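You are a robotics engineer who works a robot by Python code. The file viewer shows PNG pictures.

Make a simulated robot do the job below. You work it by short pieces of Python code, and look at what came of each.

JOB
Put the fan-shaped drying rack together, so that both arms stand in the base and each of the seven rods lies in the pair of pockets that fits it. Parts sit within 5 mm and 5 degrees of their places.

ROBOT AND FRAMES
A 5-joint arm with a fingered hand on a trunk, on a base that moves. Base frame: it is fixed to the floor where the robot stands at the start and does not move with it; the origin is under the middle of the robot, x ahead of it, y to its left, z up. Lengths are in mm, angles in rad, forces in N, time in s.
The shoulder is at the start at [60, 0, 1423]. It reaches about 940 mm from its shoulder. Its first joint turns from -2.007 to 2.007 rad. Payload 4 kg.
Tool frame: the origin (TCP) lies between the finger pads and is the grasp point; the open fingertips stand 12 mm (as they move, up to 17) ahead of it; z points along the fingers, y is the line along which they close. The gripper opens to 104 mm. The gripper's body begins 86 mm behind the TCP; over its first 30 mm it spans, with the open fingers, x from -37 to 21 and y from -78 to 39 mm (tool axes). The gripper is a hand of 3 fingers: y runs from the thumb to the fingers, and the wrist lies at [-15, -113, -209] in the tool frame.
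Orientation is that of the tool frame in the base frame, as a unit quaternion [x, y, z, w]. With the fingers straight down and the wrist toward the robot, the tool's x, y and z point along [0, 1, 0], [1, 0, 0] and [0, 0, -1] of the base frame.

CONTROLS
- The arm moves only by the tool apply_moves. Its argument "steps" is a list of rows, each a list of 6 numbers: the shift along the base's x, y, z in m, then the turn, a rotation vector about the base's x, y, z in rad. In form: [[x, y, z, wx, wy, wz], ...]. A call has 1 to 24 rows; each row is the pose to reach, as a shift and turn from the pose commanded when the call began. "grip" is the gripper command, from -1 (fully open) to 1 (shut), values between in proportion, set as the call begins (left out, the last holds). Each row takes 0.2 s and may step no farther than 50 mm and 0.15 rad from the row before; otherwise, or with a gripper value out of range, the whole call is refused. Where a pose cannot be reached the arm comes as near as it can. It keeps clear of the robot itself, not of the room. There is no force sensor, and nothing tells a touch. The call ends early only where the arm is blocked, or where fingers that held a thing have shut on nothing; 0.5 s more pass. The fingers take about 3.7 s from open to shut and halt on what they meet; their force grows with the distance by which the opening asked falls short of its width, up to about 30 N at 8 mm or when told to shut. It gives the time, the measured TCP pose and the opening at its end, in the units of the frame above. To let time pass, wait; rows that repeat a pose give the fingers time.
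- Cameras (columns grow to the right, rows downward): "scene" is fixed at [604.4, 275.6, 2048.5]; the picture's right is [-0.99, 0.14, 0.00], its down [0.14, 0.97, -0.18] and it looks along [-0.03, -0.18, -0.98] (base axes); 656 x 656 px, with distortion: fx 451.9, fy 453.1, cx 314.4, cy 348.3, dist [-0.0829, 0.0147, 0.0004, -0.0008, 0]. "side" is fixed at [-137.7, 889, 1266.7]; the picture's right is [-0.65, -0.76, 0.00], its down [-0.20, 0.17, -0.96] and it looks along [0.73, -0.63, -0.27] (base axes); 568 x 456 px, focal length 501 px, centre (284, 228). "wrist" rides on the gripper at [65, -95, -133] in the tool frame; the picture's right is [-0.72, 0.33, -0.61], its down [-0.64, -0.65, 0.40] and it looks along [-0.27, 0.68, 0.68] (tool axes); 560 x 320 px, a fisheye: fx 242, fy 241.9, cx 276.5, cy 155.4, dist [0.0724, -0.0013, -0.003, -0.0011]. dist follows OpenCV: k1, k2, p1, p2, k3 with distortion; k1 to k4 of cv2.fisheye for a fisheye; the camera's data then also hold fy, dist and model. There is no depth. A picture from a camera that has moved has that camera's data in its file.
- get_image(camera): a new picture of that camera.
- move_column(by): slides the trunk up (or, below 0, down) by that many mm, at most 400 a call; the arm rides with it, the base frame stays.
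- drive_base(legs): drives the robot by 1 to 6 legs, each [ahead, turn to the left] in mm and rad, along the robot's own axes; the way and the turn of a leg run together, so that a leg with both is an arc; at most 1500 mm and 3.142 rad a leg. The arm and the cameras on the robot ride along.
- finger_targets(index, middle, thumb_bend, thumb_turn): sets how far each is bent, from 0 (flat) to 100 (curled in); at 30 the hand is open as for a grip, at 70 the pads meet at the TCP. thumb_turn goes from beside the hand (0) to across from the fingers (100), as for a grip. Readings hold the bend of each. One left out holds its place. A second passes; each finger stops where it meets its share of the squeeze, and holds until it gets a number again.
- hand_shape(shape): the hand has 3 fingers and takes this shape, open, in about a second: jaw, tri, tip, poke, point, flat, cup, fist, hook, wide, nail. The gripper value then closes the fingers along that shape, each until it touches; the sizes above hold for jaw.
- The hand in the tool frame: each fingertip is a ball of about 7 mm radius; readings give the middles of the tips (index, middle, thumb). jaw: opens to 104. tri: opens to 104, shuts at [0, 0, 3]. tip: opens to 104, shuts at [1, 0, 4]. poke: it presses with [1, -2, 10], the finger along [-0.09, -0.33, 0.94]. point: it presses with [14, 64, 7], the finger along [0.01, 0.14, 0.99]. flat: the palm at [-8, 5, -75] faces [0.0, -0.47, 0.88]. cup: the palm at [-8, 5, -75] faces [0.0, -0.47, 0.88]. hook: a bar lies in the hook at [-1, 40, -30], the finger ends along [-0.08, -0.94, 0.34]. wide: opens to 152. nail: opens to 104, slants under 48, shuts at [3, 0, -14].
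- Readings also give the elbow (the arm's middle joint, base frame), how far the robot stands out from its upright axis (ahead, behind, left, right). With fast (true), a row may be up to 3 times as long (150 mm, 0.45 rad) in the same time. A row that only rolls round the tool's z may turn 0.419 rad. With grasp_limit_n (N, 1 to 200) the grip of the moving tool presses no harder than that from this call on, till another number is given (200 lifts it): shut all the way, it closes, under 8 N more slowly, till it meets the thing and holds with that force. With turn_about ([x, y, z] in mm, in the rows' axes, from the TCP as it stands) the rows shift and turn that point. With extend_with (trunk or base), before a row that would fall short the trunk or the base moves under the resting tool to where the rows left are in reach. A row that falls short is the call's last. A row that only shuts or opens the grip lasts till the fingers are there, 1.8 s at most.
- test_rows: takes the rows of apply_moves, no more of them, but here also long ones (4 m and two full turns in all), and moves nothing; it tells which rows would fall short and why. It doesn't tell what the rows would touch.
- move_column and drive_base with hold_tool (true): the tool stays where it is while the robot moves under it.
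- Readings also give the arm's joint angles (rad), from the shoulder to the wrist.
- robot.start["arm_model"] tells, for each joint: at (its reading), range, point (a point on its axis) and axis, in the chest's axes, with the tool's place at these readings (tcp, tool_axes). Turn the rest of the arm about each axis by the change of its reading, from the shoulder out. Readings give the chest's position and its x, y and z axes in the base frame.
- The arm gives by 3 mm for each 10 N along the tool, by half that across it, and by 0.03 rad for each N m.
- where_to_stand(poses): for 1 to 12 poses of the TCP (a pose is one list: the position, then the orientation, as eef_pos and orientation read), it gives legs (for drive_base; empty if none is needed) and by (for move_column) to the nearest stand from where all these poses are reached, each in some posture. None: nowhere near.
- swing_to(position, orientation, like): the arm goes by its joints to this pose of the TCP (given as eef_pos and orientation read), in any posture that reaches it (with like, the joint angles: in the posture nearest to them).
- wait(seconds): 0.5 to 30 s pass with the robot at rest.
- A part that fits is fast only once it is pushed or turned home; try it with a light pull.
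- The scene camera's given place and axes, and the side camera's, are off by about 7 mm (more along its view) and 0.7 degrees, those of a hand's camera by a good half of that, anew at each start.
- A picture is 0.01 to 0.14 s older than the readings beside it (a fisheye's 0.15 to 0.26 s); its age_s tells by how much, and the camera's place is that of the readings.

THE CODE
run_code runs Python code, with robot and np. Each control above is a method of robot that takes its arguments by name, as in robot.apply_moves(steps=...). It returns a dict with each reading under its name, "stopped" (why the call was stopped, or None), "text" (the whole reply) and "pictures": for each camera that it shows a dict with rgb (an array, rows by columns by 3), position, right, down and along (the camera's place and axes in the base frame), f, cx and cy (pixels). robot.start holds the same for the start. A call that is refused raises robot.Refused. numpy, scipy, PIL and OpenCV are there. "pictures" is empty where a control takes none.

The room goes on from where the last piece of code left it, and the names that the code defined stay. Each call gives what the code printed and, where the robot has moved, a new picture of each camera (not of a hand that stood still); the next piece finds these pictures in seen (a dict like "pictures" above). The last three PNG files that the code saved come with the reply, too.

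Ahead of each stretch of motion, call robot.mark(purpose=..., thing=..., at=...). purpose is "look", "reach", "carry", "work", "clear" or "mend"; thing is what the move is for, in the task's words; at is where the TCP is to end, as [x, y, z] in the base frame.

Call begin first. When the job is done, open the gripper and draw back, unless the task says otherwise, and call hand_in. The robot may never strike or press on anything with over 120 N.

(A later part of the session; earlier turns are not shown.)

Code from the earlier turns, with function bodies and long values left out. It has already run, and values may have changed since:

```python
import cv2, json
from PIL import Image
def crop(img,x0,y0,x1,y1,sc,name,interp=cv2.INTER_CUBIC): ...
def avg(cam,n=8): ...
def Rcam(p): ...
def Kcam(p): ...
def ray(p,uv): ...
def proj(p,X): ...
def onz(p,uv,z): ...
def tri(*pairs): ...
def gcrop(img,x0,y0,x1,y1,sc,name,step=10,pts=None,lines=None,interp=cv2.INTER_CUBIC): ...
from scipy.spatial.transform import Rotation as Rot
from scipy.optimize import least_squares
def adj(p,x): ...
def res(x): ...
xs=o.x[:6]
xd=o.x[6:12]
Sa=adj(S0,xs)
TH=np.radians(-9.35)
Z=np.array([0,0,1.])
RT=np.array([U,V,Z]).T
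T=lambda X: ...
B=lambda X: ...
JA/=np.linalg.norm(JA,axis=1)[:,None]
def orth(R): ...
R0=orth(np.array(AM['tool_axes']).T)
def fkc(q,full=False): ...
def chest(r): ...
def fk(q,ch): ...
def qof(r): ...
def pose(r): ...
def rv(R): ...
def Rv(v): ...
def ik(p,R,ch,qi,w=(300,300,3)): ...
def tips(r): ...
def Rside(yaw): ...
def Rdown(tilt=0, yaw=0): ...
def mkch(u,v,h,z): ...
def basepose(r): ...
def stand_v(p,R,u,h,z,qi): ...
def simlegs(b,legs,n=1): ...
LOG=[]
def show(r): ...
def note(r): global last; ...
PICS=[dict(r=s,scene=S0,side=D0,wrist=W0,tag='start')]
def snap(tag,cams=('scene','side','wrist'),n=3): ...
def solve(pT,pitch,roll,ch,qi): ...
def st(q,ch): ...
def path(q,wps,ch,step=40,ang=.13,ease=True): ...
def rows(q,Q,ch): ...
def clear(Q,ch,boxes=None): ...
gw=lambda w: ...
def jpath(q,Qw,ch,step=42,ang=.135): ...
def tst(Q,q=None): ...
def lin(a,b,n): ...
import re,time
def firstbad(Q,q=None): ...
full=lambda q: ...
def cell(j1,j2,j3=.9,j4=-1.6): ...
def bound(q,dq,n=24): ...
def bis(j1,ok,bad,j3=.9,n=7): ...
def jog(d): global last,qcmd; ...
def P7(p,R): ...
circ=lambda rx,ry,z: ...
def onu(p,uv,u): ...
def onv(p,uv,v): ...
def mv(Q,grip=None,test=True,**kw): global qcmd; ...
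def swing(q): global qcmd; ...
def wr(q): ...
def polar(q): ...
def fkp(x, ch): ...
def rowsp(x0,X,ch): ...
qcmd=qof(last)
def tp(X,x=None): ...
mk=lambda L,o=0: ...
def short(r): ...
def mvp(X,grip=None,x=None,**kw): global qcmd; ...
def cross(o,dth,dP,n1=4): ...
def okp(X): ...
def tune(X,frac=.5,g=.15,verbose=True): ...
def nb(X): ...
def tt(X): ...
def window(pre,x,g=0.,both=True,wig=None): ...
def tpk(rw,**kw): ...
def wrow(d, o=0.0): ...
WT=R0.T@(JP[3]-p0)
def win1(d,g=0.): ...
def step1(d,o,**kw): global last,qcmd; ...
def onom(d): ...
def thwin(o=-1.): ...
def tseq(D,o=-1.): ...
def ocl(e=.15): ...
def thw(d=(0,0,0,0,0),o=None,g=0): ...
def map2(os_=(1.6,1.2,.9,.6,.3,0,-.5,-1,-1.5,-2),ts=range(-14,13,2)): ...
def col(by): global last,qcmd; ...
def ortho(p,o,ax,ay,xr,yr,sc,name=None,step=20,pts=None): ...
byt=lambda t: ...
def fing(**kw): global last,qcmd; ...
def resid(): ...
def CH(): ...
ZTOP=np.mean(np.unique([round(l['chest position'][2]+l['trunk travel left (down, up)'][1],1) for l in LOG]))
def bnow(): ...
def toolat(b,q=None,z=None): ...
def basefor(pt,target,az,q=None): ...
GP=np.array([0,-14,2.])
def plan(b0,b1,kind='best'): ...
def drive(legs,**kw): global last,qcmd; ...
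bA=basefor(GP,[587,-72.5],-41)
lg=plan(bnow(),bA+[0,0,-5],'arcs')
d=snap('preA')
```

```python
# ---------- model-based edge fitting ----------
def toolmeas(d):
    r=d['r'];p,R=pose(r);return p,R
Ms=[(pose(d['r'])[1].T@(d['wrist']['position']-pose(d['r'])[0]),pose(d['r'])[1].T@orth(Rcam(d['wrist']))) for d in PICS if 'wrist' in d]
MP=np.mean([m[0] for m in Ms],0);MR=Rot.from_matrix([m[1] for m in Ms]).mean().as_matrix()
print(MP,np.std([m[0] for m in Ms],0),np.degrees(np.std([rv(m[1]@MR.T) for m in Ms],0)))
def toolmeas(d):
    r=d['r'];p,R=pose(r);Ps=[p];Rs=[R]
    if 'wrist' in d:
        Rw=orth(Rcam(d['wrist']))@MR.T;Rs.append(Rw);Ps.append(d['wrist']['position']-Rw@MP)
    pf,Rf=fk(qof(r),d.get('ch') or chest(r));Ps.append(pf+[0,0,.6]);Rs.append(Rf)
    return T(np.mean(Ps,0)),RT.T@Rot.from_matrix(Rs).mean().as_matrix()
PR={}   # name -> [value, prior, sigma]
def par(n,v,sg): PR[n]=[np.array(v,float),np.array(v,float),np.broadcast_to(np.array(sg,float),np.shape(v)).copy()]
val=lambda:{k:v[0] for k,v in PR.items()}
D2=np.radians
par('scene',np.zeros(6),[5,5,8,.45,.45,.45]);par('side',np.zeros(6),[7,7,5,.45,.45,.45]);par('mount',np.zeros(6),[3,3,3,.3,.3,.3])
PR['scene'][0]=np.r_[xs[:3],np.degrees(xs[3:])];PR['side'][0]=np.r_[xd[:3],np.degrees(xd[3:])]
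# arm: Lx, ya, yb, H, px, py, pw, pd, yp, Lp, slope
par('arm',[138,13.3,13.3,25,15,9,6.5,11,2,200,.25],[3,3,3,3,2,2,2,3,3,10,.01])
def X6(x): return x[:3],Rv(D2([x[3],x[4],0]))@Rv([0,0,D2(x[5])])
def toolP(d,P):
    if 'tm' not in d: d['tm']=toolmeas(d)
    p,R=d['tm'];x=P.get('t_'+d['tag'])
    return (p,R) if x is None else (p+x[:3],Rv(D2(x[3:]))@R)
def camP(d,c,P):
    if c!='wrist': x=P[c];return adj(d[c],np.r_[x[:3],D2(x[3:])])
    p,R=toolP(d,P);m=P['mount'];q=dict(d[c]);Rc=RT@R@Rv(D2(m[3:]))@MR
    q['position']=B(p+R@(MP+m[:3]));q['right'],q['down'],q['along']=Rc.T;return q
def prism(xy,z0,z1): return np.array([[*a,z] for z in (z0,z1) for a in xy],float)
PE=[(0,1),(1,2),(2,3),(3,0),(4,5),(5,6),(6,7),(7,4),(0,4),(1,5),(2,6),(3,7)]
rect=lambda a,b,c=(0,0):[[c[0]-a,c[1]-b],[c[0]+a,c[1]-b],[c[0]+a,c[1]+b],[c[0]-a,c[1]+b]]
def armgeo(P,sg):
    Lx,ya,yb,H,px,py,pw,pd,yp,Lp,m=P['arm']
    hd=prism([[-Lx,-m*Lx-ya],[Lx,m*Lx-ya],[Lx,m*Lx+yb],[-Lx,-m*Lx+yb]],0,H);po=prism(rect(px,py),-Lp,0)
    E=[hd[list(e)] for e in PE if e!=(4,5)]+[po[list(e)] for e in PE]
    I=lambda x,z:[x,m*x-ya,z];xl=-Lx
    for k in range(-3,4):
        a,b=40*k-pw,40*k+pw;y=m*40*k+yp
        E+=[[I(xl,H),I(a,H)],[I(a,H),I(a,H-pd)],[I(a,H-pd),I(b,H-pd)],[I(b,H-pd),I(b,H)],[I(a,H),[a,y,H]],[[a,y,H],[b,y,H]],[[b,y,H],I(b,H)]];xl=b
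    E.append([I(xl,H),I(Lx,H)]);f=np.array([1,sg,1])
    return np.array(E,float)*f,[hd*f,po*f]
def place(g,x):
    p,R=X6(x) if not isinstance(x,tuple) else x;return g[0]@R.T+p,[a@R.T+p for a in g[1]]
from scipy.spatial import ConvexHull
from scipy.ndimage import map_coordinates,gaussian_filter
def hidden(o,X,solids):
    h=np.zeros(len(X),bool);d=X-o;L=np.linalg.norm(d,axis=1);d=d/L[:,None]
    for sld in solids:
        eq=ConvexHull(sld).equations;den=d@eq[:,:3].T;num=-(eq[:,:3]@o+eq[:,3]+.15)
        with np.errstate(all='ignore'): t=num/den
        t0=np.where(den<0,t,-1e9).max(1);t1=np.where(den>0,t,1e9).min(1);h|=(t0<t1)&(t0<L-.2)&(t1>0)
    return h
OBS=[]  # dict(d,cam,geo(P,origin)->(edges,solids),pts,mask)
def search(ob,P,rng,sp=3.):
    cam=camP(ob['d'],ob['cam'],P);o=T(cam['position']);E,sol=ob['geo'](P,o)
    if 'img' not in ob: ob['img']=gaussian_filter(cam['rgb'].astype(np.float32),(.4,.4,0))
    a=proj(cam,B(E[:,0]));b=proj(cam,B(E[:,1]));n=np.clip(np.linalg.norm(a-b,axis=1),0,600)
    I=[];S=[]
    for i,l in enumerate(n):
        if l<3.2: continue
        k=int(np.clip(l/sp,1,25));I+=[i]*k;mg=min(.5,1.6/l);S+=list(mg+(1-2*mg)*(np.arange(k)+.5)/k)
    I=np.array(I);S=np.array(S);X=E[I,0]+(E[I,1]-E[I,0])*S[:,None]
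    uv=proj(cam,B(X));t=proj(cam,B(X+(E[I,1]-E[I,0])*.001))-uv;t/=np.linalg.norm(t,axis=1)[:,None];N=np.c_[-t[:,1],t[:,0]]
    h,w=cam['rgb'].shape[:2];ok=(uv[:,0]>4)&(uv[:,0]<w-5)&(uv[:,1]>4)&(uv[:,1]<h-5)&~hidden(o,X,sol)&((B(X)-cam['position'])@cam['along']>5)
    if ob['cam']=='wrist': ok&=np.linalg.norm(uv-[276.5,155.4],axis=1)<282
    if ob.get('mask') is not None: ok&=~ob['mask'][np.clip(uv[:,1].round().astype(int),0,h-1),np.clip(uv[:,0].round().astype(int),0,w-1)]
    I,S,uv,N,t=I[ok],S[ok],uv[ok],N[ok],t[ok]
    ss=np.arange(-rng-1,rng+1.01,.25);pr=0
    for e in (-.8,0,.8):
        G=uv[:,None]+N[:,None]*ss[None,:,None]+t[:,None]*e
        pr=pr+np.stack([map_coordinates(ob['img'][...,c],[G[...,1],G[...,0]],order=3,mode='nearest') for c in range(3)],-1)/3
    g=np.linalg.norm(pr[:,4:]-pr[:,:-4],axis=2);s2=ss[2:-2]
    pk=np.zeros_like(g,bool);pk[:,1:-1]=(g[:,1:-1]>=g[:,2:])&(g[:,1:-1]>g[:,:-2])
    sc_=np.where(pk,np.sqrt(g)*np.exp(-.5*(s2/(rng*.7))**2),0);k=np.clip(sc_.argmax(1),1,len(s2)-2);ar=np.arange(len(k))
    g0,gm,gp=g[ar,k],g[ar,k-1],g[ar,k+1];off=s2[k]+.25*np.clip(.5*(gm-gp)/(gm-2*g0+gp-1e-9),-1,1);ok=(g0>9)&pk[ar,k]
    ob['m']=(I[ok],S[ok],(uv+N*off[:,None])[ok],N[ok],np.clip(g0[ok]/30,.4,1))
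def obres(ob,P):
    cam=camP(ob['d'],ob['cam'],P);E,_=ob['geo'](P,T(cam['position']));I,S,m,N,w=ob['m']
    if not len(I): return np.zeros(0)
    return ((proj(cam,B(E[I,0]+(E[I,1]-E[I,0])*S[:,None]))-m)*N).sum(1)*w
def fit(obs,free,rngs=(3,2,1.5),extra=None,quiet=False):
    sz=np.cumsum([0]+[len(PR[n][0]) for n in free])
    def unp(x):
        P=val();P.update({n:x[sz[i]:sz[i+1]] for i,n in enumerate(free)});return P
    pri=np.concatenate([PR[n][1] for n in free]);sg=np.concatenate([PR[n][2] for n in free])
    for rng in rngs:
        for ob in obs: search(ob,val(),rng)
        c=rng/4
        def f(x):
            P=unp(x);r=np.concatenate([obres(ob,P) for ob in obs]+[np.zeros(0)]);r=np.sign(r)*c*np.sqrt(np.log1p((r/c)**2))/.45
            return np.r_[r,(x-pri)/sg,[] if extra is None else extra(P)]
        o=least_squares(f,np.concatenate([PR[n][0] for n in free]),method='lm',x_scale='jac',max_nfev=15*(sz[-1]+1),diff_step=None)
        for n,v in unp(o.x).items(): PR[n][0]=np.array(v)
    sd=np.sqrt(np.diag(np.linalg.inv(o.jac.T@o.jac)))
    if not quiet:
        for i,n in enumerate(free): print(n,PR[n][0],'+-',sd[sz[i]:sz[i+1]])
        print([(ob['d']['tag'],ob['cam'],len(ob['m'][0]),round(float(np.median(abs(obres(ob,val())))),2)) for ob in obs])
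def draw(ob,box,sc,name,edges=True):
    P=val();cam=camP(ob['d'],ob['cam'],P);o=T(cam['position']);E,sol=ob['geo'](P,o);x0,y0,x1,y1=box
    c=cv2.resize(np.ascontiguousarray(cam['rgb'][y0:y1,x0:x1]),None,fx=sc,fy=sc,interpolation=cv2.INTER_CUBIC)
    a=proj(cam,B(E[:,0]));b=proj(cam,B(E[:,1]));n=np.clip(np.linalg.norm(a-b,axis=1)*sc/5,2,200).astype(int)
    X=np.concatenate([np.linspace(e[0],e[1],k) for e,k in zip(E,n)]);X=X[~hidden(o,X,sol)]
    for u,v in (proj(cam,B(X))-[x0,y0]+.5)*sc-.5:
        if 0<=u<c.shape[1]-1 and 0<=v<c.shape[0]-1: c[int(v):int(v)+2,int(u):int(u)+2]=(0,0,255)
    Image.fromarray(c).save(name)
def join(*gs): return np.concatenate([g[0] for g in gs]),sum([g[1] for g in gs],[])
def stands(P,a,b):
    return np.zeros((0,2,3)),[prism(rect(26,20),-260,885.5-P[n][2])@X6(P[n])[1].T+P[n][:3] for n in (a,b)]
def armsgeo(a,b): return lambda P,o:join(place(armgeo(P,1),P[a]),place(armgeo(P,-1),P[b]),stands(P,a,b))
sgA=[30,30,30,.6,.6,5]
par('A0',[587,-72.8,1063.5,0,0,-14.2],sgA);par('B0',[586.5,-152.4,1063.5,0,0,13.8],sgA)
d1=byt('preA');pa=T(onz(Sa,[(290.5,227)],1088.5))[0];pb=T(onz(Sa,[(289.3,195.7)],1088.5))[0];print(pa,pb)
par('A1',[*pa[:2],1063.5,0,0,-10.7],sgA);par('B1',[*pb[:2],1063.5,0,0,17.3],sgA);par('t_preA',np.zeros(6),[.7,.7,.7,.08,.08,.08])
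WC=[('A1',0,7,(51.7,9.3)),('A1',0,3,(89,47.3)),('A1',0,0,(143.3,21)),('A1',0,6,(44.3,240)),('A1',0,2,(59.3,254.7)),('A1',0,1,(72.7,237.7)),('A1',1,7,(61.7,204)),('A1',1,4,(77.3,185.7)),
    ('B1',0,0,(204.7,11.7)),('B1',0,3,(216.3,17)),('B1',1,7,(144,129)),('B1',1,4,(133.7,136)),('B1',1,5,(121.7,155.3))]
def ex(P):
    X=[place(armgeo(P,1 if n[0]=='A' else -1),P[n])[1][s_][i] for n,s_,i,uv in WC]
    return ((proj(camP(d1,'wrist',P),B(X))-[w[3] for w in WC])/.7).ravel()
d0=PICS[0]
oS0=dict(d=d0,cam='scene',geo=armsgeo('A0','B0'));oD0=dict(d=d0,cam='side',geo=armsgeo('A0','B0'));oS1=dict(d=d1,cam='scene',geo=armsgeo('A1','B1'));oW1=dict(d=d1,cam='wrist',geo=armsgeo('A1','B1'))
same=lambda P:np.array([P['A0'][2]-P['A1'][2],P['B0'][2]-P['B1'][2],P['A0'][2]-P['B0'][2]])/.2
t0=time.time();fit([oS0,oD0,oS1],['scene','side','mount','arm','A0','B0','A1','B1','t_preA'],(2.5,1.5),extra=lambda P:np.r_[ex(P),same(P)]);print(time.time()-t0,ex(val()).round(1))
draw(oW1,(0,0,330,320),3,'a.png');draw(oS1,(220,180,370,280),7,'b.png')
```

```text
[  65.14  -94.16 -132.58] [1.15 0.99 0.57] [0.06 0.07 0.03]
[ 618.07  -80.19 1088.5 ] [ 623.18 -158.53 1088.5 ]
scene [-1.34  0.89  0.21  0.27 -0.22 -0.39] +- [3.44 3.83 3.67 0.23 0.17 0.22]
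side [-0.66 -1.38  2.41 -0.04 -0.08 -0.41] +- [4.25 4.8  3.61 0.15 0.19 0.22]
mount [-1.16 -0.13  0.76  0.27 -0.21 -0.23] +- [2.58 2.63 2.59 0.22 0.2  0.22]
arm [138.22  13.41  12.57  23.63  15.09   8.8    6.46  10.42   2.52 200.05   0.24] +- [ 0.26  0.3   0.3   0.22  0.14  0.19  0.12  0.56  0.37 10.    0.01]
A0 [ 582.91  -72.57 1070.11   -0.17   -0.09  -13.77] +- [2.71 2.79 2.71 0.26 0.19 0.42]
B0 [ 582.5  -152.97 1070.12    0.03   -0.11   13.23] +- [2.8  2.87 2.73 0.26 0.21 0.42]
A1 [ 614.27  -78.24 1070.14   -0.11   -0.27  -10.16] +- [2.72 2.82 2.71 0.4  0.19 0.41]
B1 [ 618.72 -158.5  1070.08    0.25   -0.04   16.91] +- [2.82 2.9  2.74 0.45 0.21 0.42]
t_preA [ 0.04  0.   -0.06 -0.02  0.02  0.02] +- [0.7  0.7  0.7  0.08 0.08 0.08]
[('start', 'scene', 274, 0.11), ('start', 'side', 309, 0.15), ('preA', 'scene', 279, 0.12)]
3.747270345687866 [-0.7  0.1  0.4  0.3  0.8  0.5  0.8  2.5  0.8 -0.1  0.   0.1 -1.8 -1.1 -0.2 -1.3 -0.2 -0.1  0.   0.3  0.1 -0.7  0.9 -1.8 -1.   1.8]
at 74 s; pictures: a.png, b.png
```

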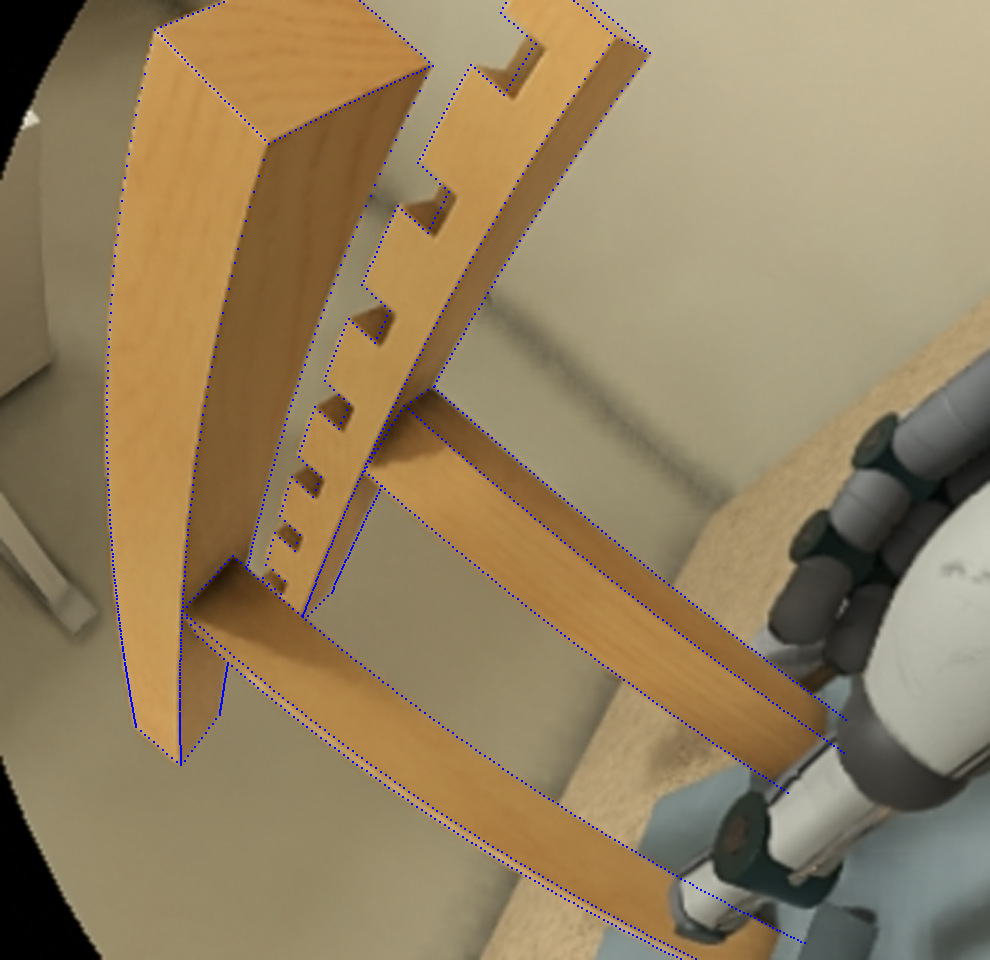

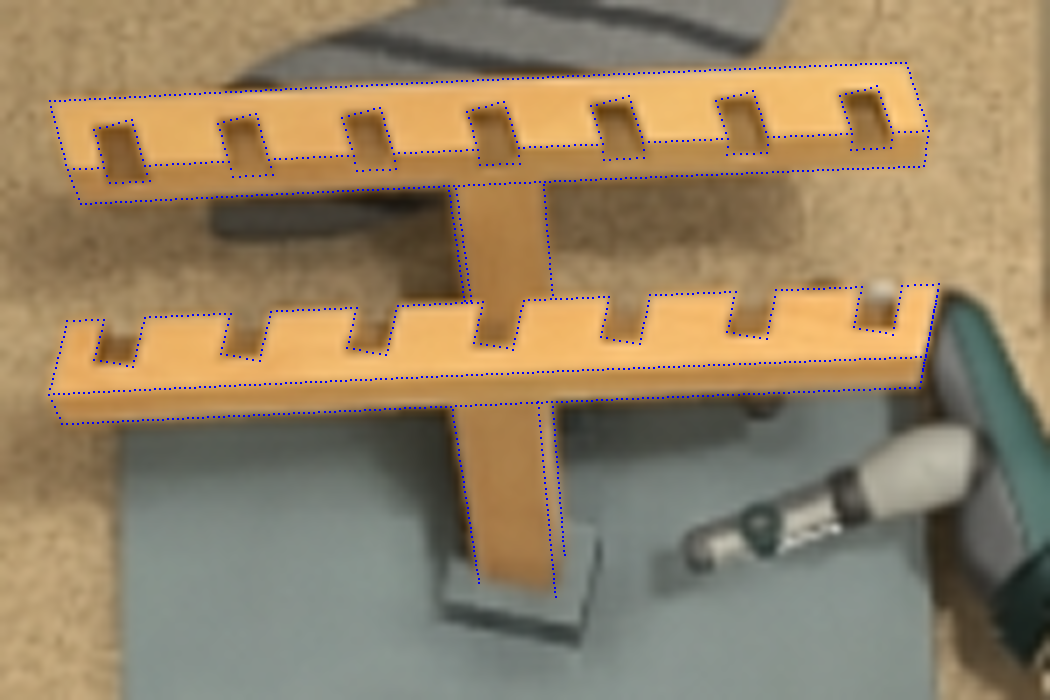

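```python
def armgeo(P,sg):
    Lx,ya,yb,H,px,py,pw,pd,yp,Lp,m=P['arm']
    hd=prism([[-Lx,-m*Lx-ya],[Lx,m*Lx-ya],[Lx,m*Lx+yb],[-Lx,-m*Lx+yb]],0,H);po=prism(rect(px,py),-Lp,0)
    E=[hd[list(e)] for e in PE if e!=(4,5)]+[po[list(e)] for e in PE]
    I=lambda x,z:[x,m*x-ya,z];K=lambda x:[x,m*x+yp,H];xl=-Lx
    for k in range(-3,4):
        a,b=40*k-pw,40*k+pw
        E+=[[I(xl,H),I(a,H)],[I(a,H),I(a,H-pd)],[I(a,H-pd),I(b,H-pd)],[I(b,H-pd),I(b,H)],[I(a,H),K(a)],[K(a),K(b)],[K(b),I(b,H)]];xl=b
    E.append([I(xl,H),I(Lx,H)]);f=np.array([1,sg,1])
    return np.array(E,float)*f,[hd*f,po*f]
def stands(P,*ns): return np.zeros((0,2,3)),[prism(rect(26,20),-200,-176)@X6(P[n])[1].T+P[n][:3] for n in ns]
def boxes(L): return np.array([b[list(e)] for b in L for e in PE]),L
# base: plate a,b,thick; socket offset, a, b, height; hole a,b; pad a,b
par('bs',[109,179,18,125,28,22,45,15.7,9.7,98,95],[3,3,3,2,2,2,2,2,2,3,3]);par('base',[720,598,886,0,0,0],[20,20,20,.03,.03,2])
def basegeo(P,n='base'):
    a,b,t,so,sa,sb,sh,ha,hb,pa,pb=P['bs'];E,S=boxes([prism(rect(a,b),-t,0)]+[prism(rect(sa,sb,(0,s*so)),0,sh) for s in (-1,1)])
    X=[prism(rect(ha,hb,(0,s*so)),sh,sh) for s in (-1,1)]+[prism(rect(pa,pb),.5,.5)]
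    return place((np.concatenate([E,[x[list(e)] for x in X for e in PE[:4]]]),S),P[n])
# tray: origin at middle cradle's middle, on the tray's top
par('ts',[159,170,330,6,44,23,5],[3,3,30,2,.5,3,.7]);par('tray0',[583,143,868,0,0,0],[20,20,20,.03,.03,2]);par('tray1',[602,137,868,0,0,3.6],[20,20,20,.03,.03,2])
def traygeo(P,n):
    a,b,c,t=P['ts'][:4];return place(boxes([prism([[-a,-c],[a,-c],[a,b],[-a,b]],-t,0)]),P[n])
def rodgeo(x,L,rr,o):  # x: centre u,v,z, yaw, rise (deg)
    c=np.array(x[:3]);a,e=D2(x[3]),D2(x[4]);d=np.array([-np.sin(a)*np.cos(e),np.cos(a)*np.cos(e),np.sin(e)])
    w=o-c;w=w-d*(w@d);D=np.linalg.norm(w);w/=D;n=np.cross(d,w);k=rr/D;E=[]
    for s in (-1,1):
        f=c+rr*(k*w+s*np.sqrt(1-k*k)*n);E.append([f-d*(L/2-2),f+d*(L/2-2)])
    return np.array(E),[np.array([c+s*d*L/2+.9*rr*(np.cos(t)*w+np.sin(t)*n) for s in (-1,1) for t in np.arange(6)*np.pi/3])],(c-d*L/2,c+d*L/2)
RL={'r0':210,'r3':190,'r4':310,'r5':230,'r6':270,'m1':250,'m2':290};SLOT={'r0':-3,'r3':0,'r4':1,'r5':2,'r6':3}
def cradled(P,n,o,which=SLOT):
    p,R=X6(P[n]);return join(*[rodgeo([*(p+R@[SLOT[k]*P['ts'][4],0,P['ts'][5]]),P[n][5],0],RL[k],P['ts'][6],o) for k in which])
def allgeo(a,b,t): return lambda P,o:join(place(armgeo(P,1),P[a]),place(armgeo(P,-1),P[b]),stands(P,a,b),basegeo(P),traygeo(P,t),cradled(P,t,o))
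def polymask(shape,*polys):
    m=np.zeros(shape[:2],np.uint8)
    for p in polys: cv2.fillPoly(m,[np.array(p,np.int32)],1)
    return m>0
HM=[(335,95),(380,95),(490,135),(560,125),(560,320),(430,320),(425,300),(372,225),(320,265),(290,300),(245,320),(210,320),(212,270),(270,235),(250,210),(262,165),(275,130)]
oS0=dict(d=d0,cam='scene',geo=allgeo('A0','B0','tray0'));oD0=dict(d=d0,cam='side',geo=oS0['geo'])
oS1=dict(d=d1,cam='scene',geo=allgeo('A1','B1','tray1'),mask=polymask((656,656),[(315,250),(352,232),(352,215),(400,260),(400,300),(355,262),(315,266)]))
oW1=dict(d=d1,cam='wrist',geo=oS1['geo'],mask=polymask((320,560),HM));par('t_stand1',np.zeros(6),[.7,.7,.7,.08,.08,.08])
oW0=dict(d=byt('stand1'),cam='wrist',geo=lambda P,o:join(armsgeo('A0','B0')(P,o),(np.zeros((0,2,3)),[prism(rect(300,690,(706,110)),830,872)])))
PR['arm'][0][7]=12
def same(P): return np.array([P['A0'][2]-P['A1'][2],P['B0'][2]-P['B1'][2],P['A0'][2]-P['B0'][2],P['tray0'][2]-P['tray1'][2]])/.2
CAL=[oS0,oD0,oS1,oW1,oW0];CALP=['scene','side','mount','arm','bs','ts','base','tray0','tray1','A0','B0','A1','B1','t_preA','t_stand1']
t0=time.time();fit([oS0,oD0,oS1],['base','tray0','tray1','ts'],(5,3),extra=same,quiet=True);fit(CAL,CALP,(2.5,1.5),extra=same);print(time.time()-t0)
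draw(oW0,(200,20,340,130),6,'a.png');draw(oS1,(190,180,380,610),3,'b.png');draw(oD0,(30,140,510,340),3,'c.png')
```

```text
scene [-0.28 -1.1   1.45  0.39 -0.03 -0.24] +- [2.42 2.54 2.01 0.09 0.09 0.12]
side [-3.68 -0.29  3.3  -0.06  0.08 -0.37] +- [3.01 3.05 1.63 0.04 0.05 0.13]
mount [-1.72  0.73 -0.31  0.24 -0.52 -0.22] +- [1.58 1.85 2.03 0.12 0.12 0.14]
arm [138.02  13.06  12.81  23.81  15.04   8.99   6.52  13.09   2.76 200.11   0.25] +- [ 0.15  0.15  0.12  0.09  0.09  0.07  0.06  0.11  0.27 10.    0.  ]
bs [108.34 178.43  19.41 125.03  26.79  20.88  44.77  15.13   9.23  98.15  95.14] +- [0.21 0.32 0.26 0.23 0.16 0.12 0.21 0.29 0.18 0.2  0.2 ]
ts [160.25 170.02 334.38   6.88  43.93  23.2    5.05] +- [0.27 2.92 3.29 0.23 0.06 0.2  0.05]
base [718.9  595.57 884.1   -0.     0.    -0.15] +- [2.37 2.12 1.48 0.03 0.03 0.13]
tray0 [581.66 142.37 867.73   0.01  -0.    -0.06] +- [1.97 3.49 1.41 0.03 0.03 0.13]
tray1 [598.89 135.88 867.74  -0.    -0.     3.55] +- [1.97 3.49 1.41 0.03 0.03 0.13]
A0 [ 581.86  -73.83 1068.8    -0.16   -0.01  -14.01] +- [1.89 1.95 1.36 0.2  0.09 0.21]
B0 [ 581.72 -153.96 1068.81   -0.27   -0.05   13.89] +- [1.91 1.98 1.36 0.2  0.1  0.22]
A1 [ 613.46  -79.25 1068.79    0.13    0.07  -10.41] +- [1.91 1.94 1.39 0.15 0.11 0.2 ]
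B1 [ 617.86 -159.25 1068.81    0.18    0.03   17.5 ] +- [1.9  1.96 1.34 0.16 0.11 0.22]
t_preA [ 0.1  -0.08 -0.14 -0.01  0.02  0.03] +- [0.68 0.68 0.69 0.08 0.08 0.08]
t_stand1 [-0.04  0.11  0.05 -0.01  0.01 -0.01] +- [0.68 0.68 0.69 0.08 0.08 0.08]
[('start', 'scene', 977, 0.14), ('start', 'side', 968, 0.18), ('preA', 'scene', 969, 0.13), ('preA', 'wrist', 446, 0.1), ('stand1', 'wrist', 201, 0.12)]
15.472108840942383
at 74 s; pictures: a.png, b.png, c.png
```

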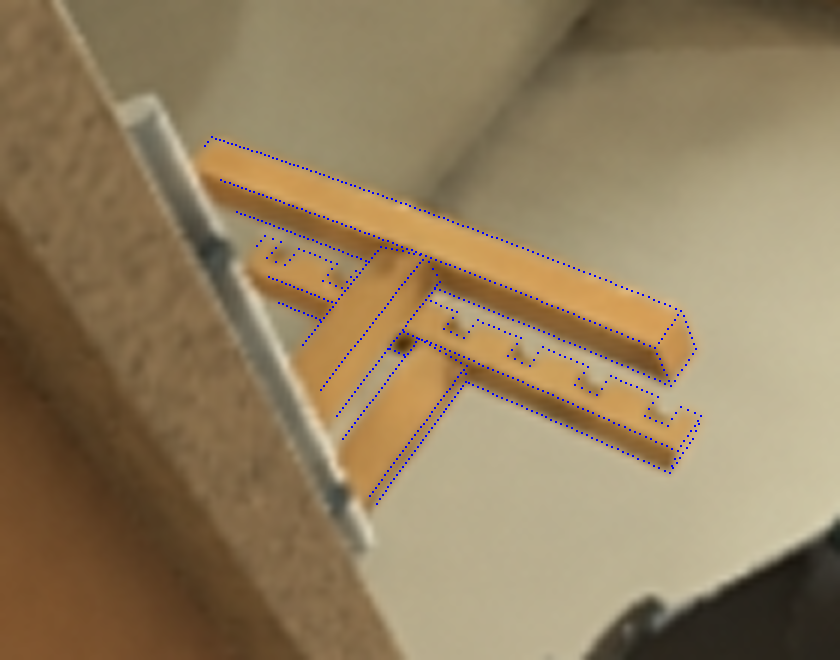

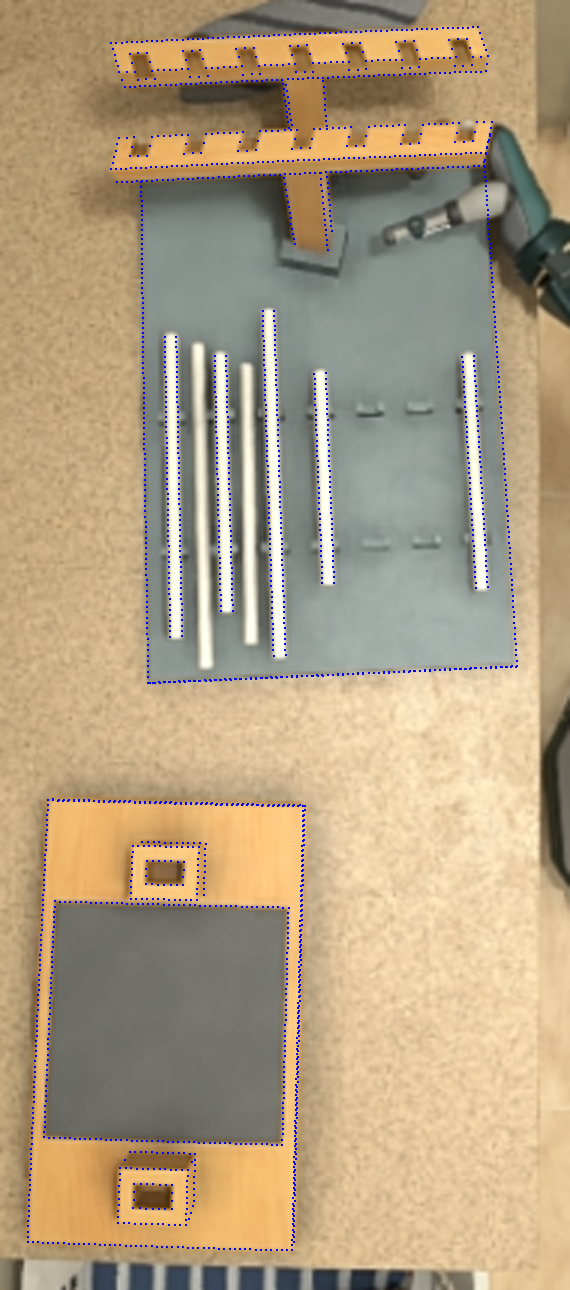

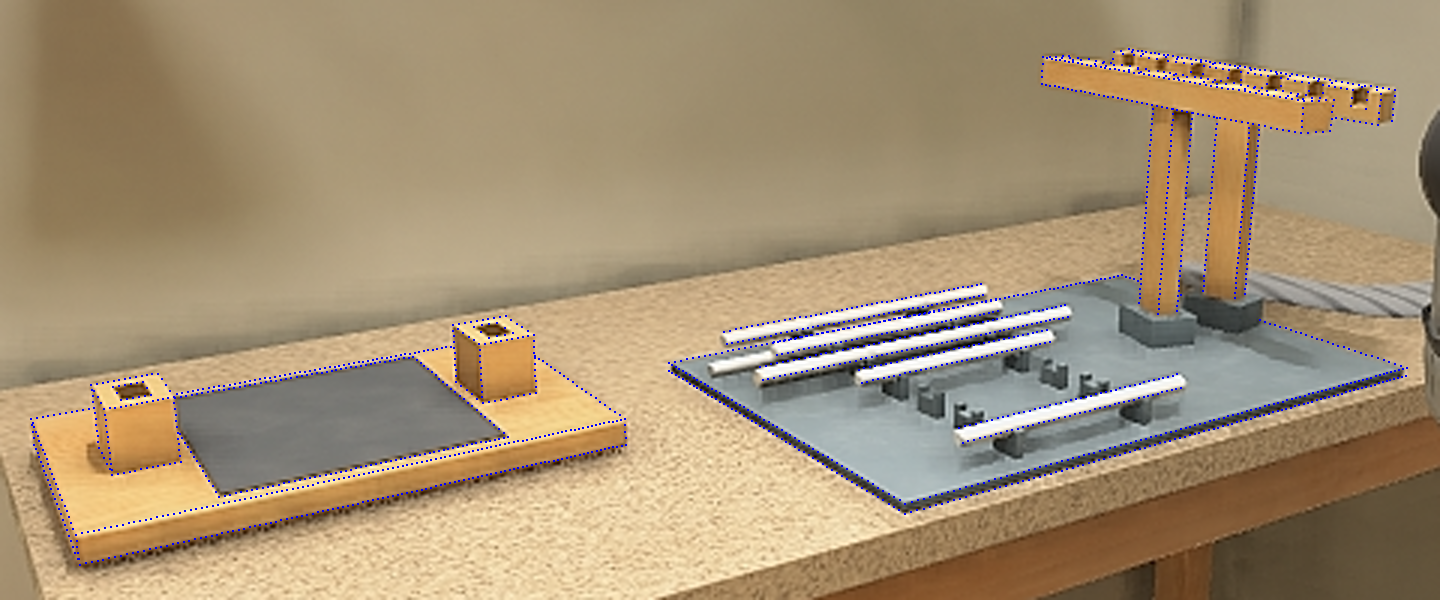

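```python
FB=[30,50,61,70,80]
FT=np.array([[59,3.3],[32.7,4],[18.4,3.7],[7,4],[-11.5,-15]]);FDIP=np.array([[64,-14],[41,-10],[30,-9],[22,-7],[8,-12]]);FPIP=np.array([[62,-38],[49,-34],[41,-31],[35,-30],[30,-30]])
TB=[15,20,30,51,60,70];TT=np.array([[-11,-75,-6],[-8,-70.3,-2.9],[.3,-59.8,2],[.3,-34.1,2.8],[0,-19.5,2.2],[0,-8,3]]);TM=np.array([[-6,-50,-55],[-5,-48,-54],[0,-48,-52],[0,-43,-50],[0,-39,-48],[0,-34,-47]])
ip=lambda b,xs_,A:np.array([np.interp(b,xs_,A[:,i]) for i in range(A.shape[1])])
def handS(fb,tb):
    S=[]
    for x in (6,-11):
        c=[[x,*a] for a in (ip(fb,FB,FT),ip(fb,FB,FDIP),ip(fb,FB,FPIP),[32,-75])];c[2][0]=c[3][0]=x*1.4
        S+=[[*a,8] for a in np.linspace(c[0],c[1],4)]+[[*a,9] for a in np.linspace(c[1],c[2],4)]+[[*a,10] for a in np.linspace(c[2],c[3],6)]
    t,m=ip(tb,TB,TT),ip(tb,TB,TM);S+=[[*a,8.5] for a in np.linspace(t,m,9)]+[[*a,17] for a in np.linspace(m+[0,5,-12],[0,-22,-92],4)]
    for x in (-12,8): S+=[[*a,16] for a in np.linspace([x,25,-80],[x,-50,-118],6)]
    ax=R0.T@JA[4];S+=[[*(WT+ax*a),rr] for a,rr in ((0,42),(30,46),(50,46),(85,37))]+[[65,-95,-133,20],[45,-82,-142,16]]
    return np.array(S,float)
def armS(b,q,z,fb=None,tb=None):
    ch=mkch(*b,z);p,R,w=fkc(q,True);w=T(ch[0]+w@ch[1].T);p=T(ch[0]+ch[1]@p);R=RT.T@ch[1]@R
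    H=handS(last['bend'][0] if fb is None else fb,last['bend'][2] if tb is None else tb)
    return np.r_[np.c_[p+H[:,:3]@R.T,H[:,3]],np.c_[np.linspace(w[2],w[3],14),np.linspace(52,42,14)]],p,R
def sdist(S,sld):
    eq=np.unique(ConvexHull(sld).equations.round(5),axis=0);D=S[:,:3]@eq[:,:3].T+eq[:,3]
    return (np.where(D.max(1)>0,np.linalg.norm(np.maximum(D,0),axis=1) if len(eq)<=6 else D.max(1),D.max(1))-S[:,3]).min()
def floorclear(b):
    ch=mkch(*b,0);pts=[[296*np.cos(a),296*np.sin(a),0] for a in np.linspace(0,6.283,48)]+[[x,s*326,0] for x in (-90,0,90) for s in (-1,1)]
    X=T(ch[0]+np.array(pts)@ch[1].T)[:,:2];c=T(ch[0]+np.array([[x,y,0] for x in (-190,-45) for y in (-150,150)])@ch[1].T)
    return min([np.linalg.norm(X-np.clip(X,lo,hi),axis=1).min() for lo,hi in (([426,718],[480,772]),([398,930],[1000,1310]),([-900,-700],[900,-590]))]+[405-c[:,0].max()])
def check(states,world,held=None,fb=None,tb=None):
    out={}
    for b,q,z in states:
        S,p,R=armS(b,q,z,fb,tb);out['floor']=min(out.get('floor',1e9),floorclear(b))
        for n,L in world.items():
            out[n]=min(out.get(n,1e9),min(sdist(S,a) for a in L))
            if held is not None: Hs=np.c_[p+held[:,:3]@R.T,held[:,3]];out['h:'+n]=min(out.get('h:'+n,1e9),min(sdist(Hs,a) for a in L))
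    return {k:round(float(v),1) for k,v in out.items() if v<80}
def dstates(lg,b=None,q=None,z=None):
    b=bnow() if b is None else np.array(b);out=[b];z=CH()[0][2] if z is None else z
    for l in lg: out+=list(simlegs(out[-1],[l],int(np.ceil((abs(l[0])+740*abs(l[1]))/12))))
    return [(a,qcmd if q is None else q,z) for a in out]
TRAY='tray1';ARMS={'A':'A1','B':'B1'};INTRAY=list(SLOT)
def world():
    P=val();o=np.array([0,0,3000.]);W={'table':[prism(rect(300,690,(706,110)),830,863)],'tray':traygeo(P,TRAY)[1],'base':basegeo(P)[1]}
    if INTRAY: W['rods']=cradled(P,TRAY,o,INTRAY)[1]
    for k,n in ARMS.items(): W[k]=place(armgeo(P,1 if k=='A' else -1),P[n])[1]
    W['stands']=stands(P,'A1','B1')[1];return W
xA=val()['A1'];bA=basefor(GP,xA[:2],xA[5]-27);print(bnow(),bA)
for k in ('tlt','turn-arc','arc-turn','arcs'):
    lg=plan(bnow(),bA+[0,0,-1.5],k);print(k,np.round(lg,2).tolist(),check(dstates(lg),world()))
```

```text
[  24.5   427.97 -115.9 ] [  22.09  383.85 -107.03]
tlt [[0.0, 0.4], [44.18, 0.0], [0.0, -0.27]] {'table': 32.0, 'tray': 27.3, 'rods': -5.3, 'A': -17.8, 'B': 26.0, 'stands': 34.9}
turn-arc [[0.0, 0.67], [44.71, -0.54]] {'table': 32.0, 'tray': 27.3, 'base': 72.8, 'rods': -5.3, 'A': -17.0, 'B': 26.5, 'stands': 35.3}
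arc-turn [[45.36, 0.79], [0.0, -0.67]] {'table': 32.0, 'tray': 27.3, 'base': 34.1, 'rods': -5.3, 'A': -17.6, 'B': 26.0, 'stands': 34.9}
arcs [[22.52, 0.73], [22.52, -0.6]] {'table': 32.0, 'tray': 27.3, 'base': 56.6, 'rods': -5.5, 'A': -16.8, 'B': 26.3, 'stands': 35.0}
at 74 s; pictures: none, as the robot has not moved
```

```python
def arcto(pt,target,b=None,q=None):
    b=bnow() if b is None else b
    def f(x):
        p,R=toolat(simlegs(b,[x])[-1],q);return (p+R@np.array(pt,float))[:2]-target[:2]
    o=least_squares(f,[1.,.001],x_scale=[100,.1]);return [[float(o.x[0]),float(o.x[1])]]
lg=arcto(GP,xA[:2]);be=simlegs(bnow(),lg)[-1];print(lg,be,'az',be[2]+69.6)
for b,q,z in dstates(lg)[::2]:
    p,R=toolat(b);print('A',(R.T@(np.array([*xA[:2],p[2]])-p))[1:],check([(b,q,z)],world()),check([(b,q,z-12)],world(),fb=60))
P=val();ims=[]
for t in ('start','unf','level','preA'):
    d=byt(t);p,R=toolP(d,P);cam=camP(d,'wrist',P);X=p+np.array(d['r']['fingertips'])@R.T;L=[]
    for x in X:
        w=x-T(cam['position']);w/=np.linalg.norm(w);a=np.cross(w,Z);a/=np.linalg.norm(a);b=np.cross(w,a);L.append(proj(cam,B([x+7*(np.cos(k)*a+np.sin(k)*b) for k in np.linspace(0,6.3,20)])))
    gcrop(cam['rgb'],205,125,325,320,4,'t.png',step=0,lines=L);ims.append(np.array(Image.open('t.png')))
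Image.fromarray(np.hstack(ims)).save('t.png')
```

```text
[[84.93244207057917, 0.21378155396045942]] [  -4.18  348.19 -103.65] az -34.04717041131158
A [-67.26  70.38] {'table': 36.4, 'tray': 49.5, 'rods': 46.3, 'A': 52.8, 'B': 73.0, 'stands': 63.8} {'table': 25.1, 'tray': 39.6, 'rods': 37.5, 'A': 52.8, 'B': 59.1, 'stands': 55.8}
A [-61.57  64.37] {'table': 34.7, 'tray': 46.3, 'rods': 42.1, 'A': 47.1, 'B': 65.8, 'stands': 60.0} {'table': 23.2, 'tray': 36.0, 'rods': 33.3, 'A': 47.1, 'B': 50.9, 'stands': 51.4}
A [-56.    58.26] {'table': 33.4, 'tray': 43.5, 'rods': 37.9, 'A': 41.9, 'B': 59.0, 'stands': 56.5} {'table': 21.7, 'tray': 32.8, 'rods': 30.9, 'A': 41.9, 'B': 43.0, 'stands': 46.1}
A [-50.56  52.03] {'table': 32.6, 'tray': 41.1, 'rods': 33.7, 'A': 37.3, 'B': 52.7, 'stands': 53.4} {'table': 20.7, 'tray': 30.0, 'rods': 30.5, 'A': 37.3, 'B': 35.7, 'stands': 41.0}
A [-45.25  45.69] {'table': 32.1, 'tray': 39.2, 'rods': 30.0, 'A': 33.5, 'B': 47.1, 'stands': 50.8} {'table': 20.1, 'tray': 27.7, 'rods': 28.5, 'A': 33.5, 'B': 29.1, 'stands': 37.2}
A [-40.07  39.24] {'table': 32.0, 'tray': 37.6, 'rods': 29.4, 'A': 30.9, 'B': 42.5, 'stands': 49.0} {'table': 20.0, 'tray': 26.0, 'rods': 24.6, 'A': 30.8, 'B': 23.9, 'stands': 34.9}
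A [-35.03  32.69] {'table': 32.0, 'tray': 35.0, 'rods': 28.7, 'A': 27.7, 'B': 39.1, 'stands': 47.7} {'table': 20.0, 'tray': 24.4, 'rods': 20.8, 'A': 29.5, 'B': 20.7, 'stands': 34.1}
A [-30.11  26.04] {'table': 32.0, 'tray': 32.8, 'rods': 25.8, 'A': 19.5, 'B': 35.7, 'stands': 45.3} {'table': 20.0, 'tray': 21.7, 'rods': 16.9, 'A': 29.6, 'B': 18.9, 'stands': 32.5}
A [-25.33  19.29] {'table': 32.0, 'tray': 30.9, 'rods': 21.9, 'A': 11.4, 'B': 31.7, 'stands': 44.0} {'table': 20.0, 'tray': 19.5, 'rods': 13.1, 'A': 30.3, 'B': 15.7, 'stands': 31.1}
A [-20.69  12.44] {'table': 32.0, 'tray': 29.3, 'rods': 18.1, 'A': 3.4, 'B': 27.4, 'stands': 42.2} {'table': 20.0, 'tray': 17.7, 'rods': 9.3, 'A': 24.6, 'B': 15.6, 'stands': 28.9}
A [-16.2   5.5] {'table': 32.0, 'tray': 28.2, 'rods': 14.3, 'A': -4.3, 'B': 24.9, 'stands': 42.0} {'table': 20.0, 'tray': 16.4, 'rods': 5.4, 'A': 18.6, 'B': 15.7, 'stands': 27.1}
at 74 s; pictures: t.png
```

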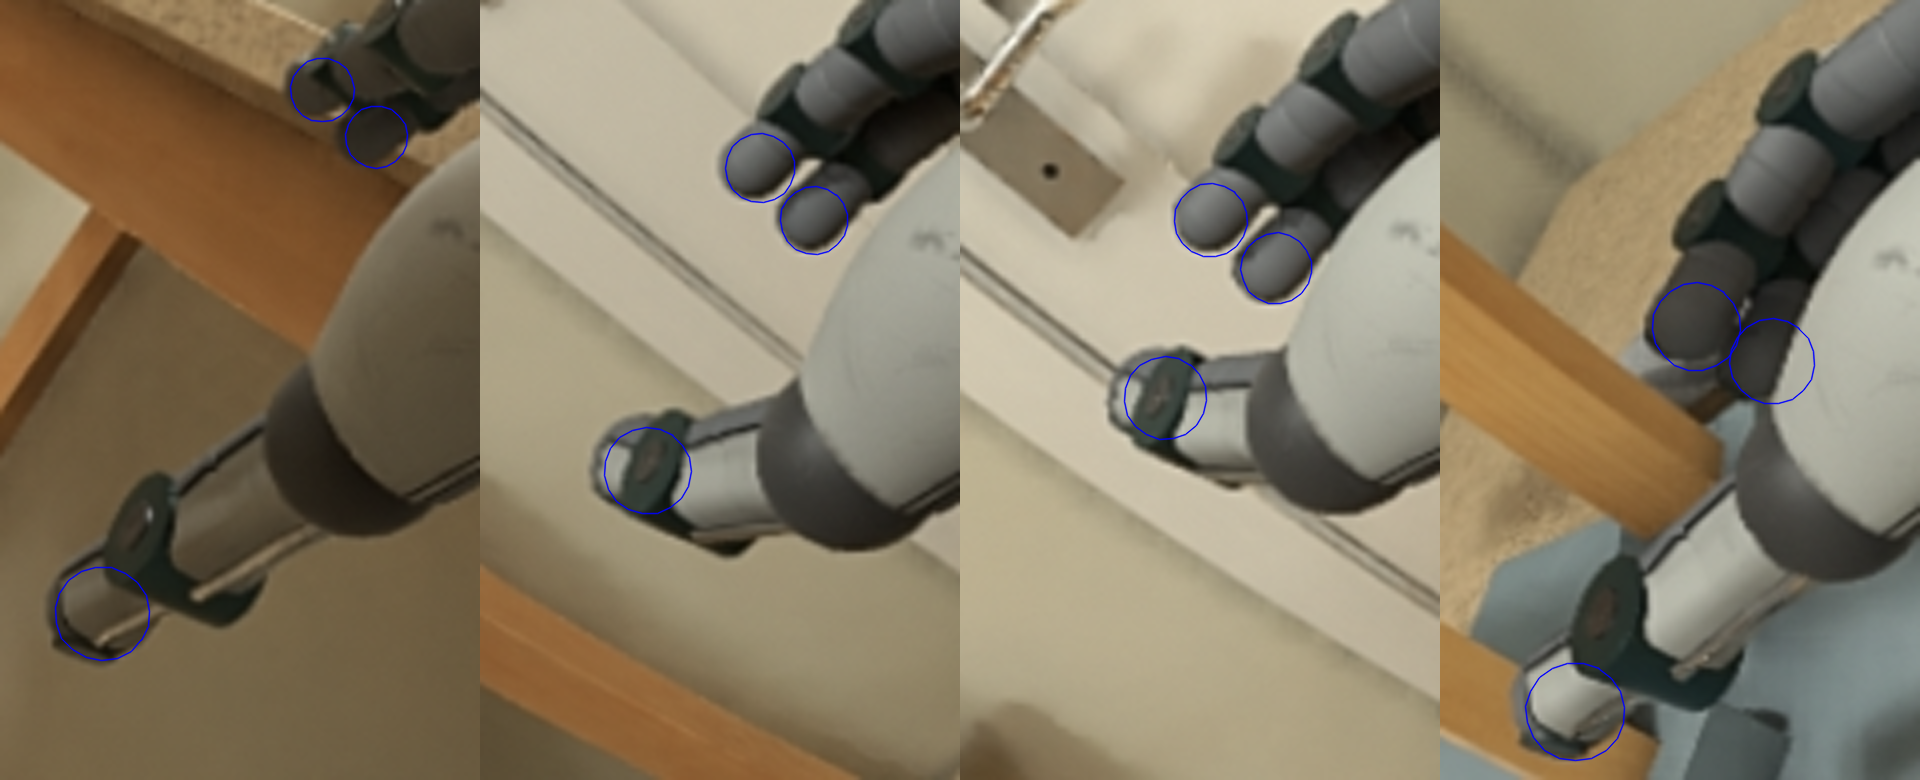

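```python
def prep(W): return {n:[np.unique(ConvexHull(a).equations.round(5),axis=0) for a in L] for n,L in W.items() if L}
def sd2(S,eq):
    D=S[:,:3]@eq[:,:3].T+eq[:,3];m=D.max(1)
    return (np.where(m>0,np.linalg.norm(np.maximum(D,0),axis=1)*.97 if len(eq)<=6 else m,m)-S[:,3]).min()
FOOT=np.array([[296*np.cos(a),296*np.sin(a)] for a in np.linspace(0,6.283,48)]+[[x,s*326] for x in (-90,-45,0,45,90) for s in (-1,1)]);COLM=np.array([[x,y] for x in (-190,-45) for y in (-150,150)],float)
def sweep(Bs,X):
    h=D2(Bs[:,2]);c,s_=np.cos(h)[:,None],np.sin(h)[:,None];Y=np.repeat(X[None],len(Bs),0).copy()
    Y[...,0]=Bs[:,:1]+c*X[:,0]-s_*X[:,1];Y[...,1]=Bs[:,1:2]+s_*X[:,0]+c*X[:,1];return Y.reshape(-1,X.shape[1])
def bpath(b,lg,stp=10):
    out=[np.array(b,float)]
    for l in lg: out+=list(simlegs(out[-1],[l],int(np.ceil((abs(l[0])+740*abs(l[1]))/stp))))
    return np.array(out)
def body(q=None,z=None,held=None,fb=None,tb=None):
    S,p,R=armS([0,0,0],qcmd if q is None else q,CH()[0][2] if z is None else z,fb,tb)
    return S if held is None else np.r_[S,np.c_[p+held[:,:3]@R.T,held[:,3]]]
def chk(Bs,S,EQ,stop=None):
    F=sweep(Bs,FOOT);out={'floor':min([np.linalg.norm(F-np.clip(F,lo,hi),axis=1).min() for lo,hi in (([426,718],[480,772]),([398,930],[1000,1310]),([-900,-700],[900,-590]))]+[405-sweep(Bs,COLM)[:,0].max()])}
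    if stop is not None and out['floor']<stop.get('floor',5): return None
    X=sweep(Bs,S)
    for n,L in EQ.items():
        out[n]=min(sd2(X,e) for e in L)
        if stop is not None and out[n]<stop.get(n,stop['*']): return None
    return {k:round(float(v),1) for k,v in out.items() if v<60}
def route(b1,S,W,mg,b0=None,ds=(30,60,100,160,240),ts=(0,.1,.2,.35,.55),nmax=250):
    b0=bnow() if b0 is None else np.array(b0,float);EQ=prep(W);C=[]
    firsts=[[]]+[[[sg*d,st_*t]] for d in (0,)+tuple(ds) for sg in (1,-1) for t in ts for st_ in (1,-1) if (d or sg>0) and (t or st_>0) and (d or t)]
    for f in firsts:
        for rev in ((0,1) if f else (0,)):
            a,e=(simlegs(b0,f)[-1] if f else b0,b1) if not rev else (b0,simlegs(b1,[[-f[0][0],-f[0][1]]])[-1])
            for k in ('arcs','arc-turn','turn-arc')+(() if f else ('tlt',)):
                try: lg=plan(a,e,k)
                except IndexError: continue
                lg=lg+f if rev else f+lg;C.append((sum(np.hypot(d,500*t)+25 for d,t in lg),lg))
    C.sort(key=lambda c:c[0])
    for c,lg in C[:nmax]:
        o=chk(bpath(b0,lg),S,EQ,mg)
        if o is not None: print('route',np.round(lg,2).tolist(),o);return lg
    print('no route; ends',chk(b0[None],S,EQ),chk(np.array(b1)[None],S,EQ))
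TIPO={'start':[(-3,-2),(-4,0),(-3,0)],'unf':[(-4,-1),(-4,0),(-8,-7)],'level':[(-3,-1),(-5,0),(-9,-3)]}
def tipuv(P):
    return np.concatenate([proj(camP(byt(t),'wrist',P),B(toolP(byt(t),P)[0]+np.array(byt(t)['r']['fingertips'])@toolP(byt(t),P)[1].T)) for t in TIPO])
TIPUV=tipuv(val())+np.concatenate(list(TIPO.values()))/4
calx=lambda P:np.r_[same(P),(tipuv(P)-TIPUV).ravel()/1.]
fit(CAL,CALP,(1.5,),extra=calx,quiet=True);P=val();print(P['mount'],P['A1'],P['base'],P['tray1'])
robot.mark(purpose='reach',thing='first arm',at=B([*P['A1'][:2],949]).tolist())
fing(index=62,middle=62,thumb_bend=28);col(-8)
xA=P['A1'];GP=np.array([0,-15,3.]);bA=basefor(GP,xA[:2],xA[5]-25.5);t0=time.time()
lg=route(bA,body(),world(),{'*':6});print(time.time()-t0,bA)
```

```text
[-2.47  0.72 -1.17  0.28 -0.48 -0.21] [ 612.61  -78.92 1068.28    0.13    0.03  -10.36] [717.96 595.91 883.65  -0.     0.    -0.14] [598.04 136.2  867.17   0.    -0.     3.56]
74.9 fing {'index': 62, 'middle': 62, 'thumb_bend': 28} None [64.0, 62.0, 30.0, 100.0] [[6.0, 16.2, 3.5], [-10.7, 17.0, 4.0], [-6.7, -60.4, 1.1]] 62.2
75.6 col -8 ok [] [-1.215, 2.321, 0.024, -0.773, 1.574] z 949.1 -7.9 62.0
route [[-60.0, 0.0], [61.26, 0.09], [61.26, 0.09]] {'table': 23.1, 'tray': 19.5, 'rods': 6.9, 'A': 13.9, 'B': 17.0, 'stands': 32.2}
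1.624340534210205 [   7.22  367.46 -105.47]
at 76 s; pictures: scene, wrist, side
```

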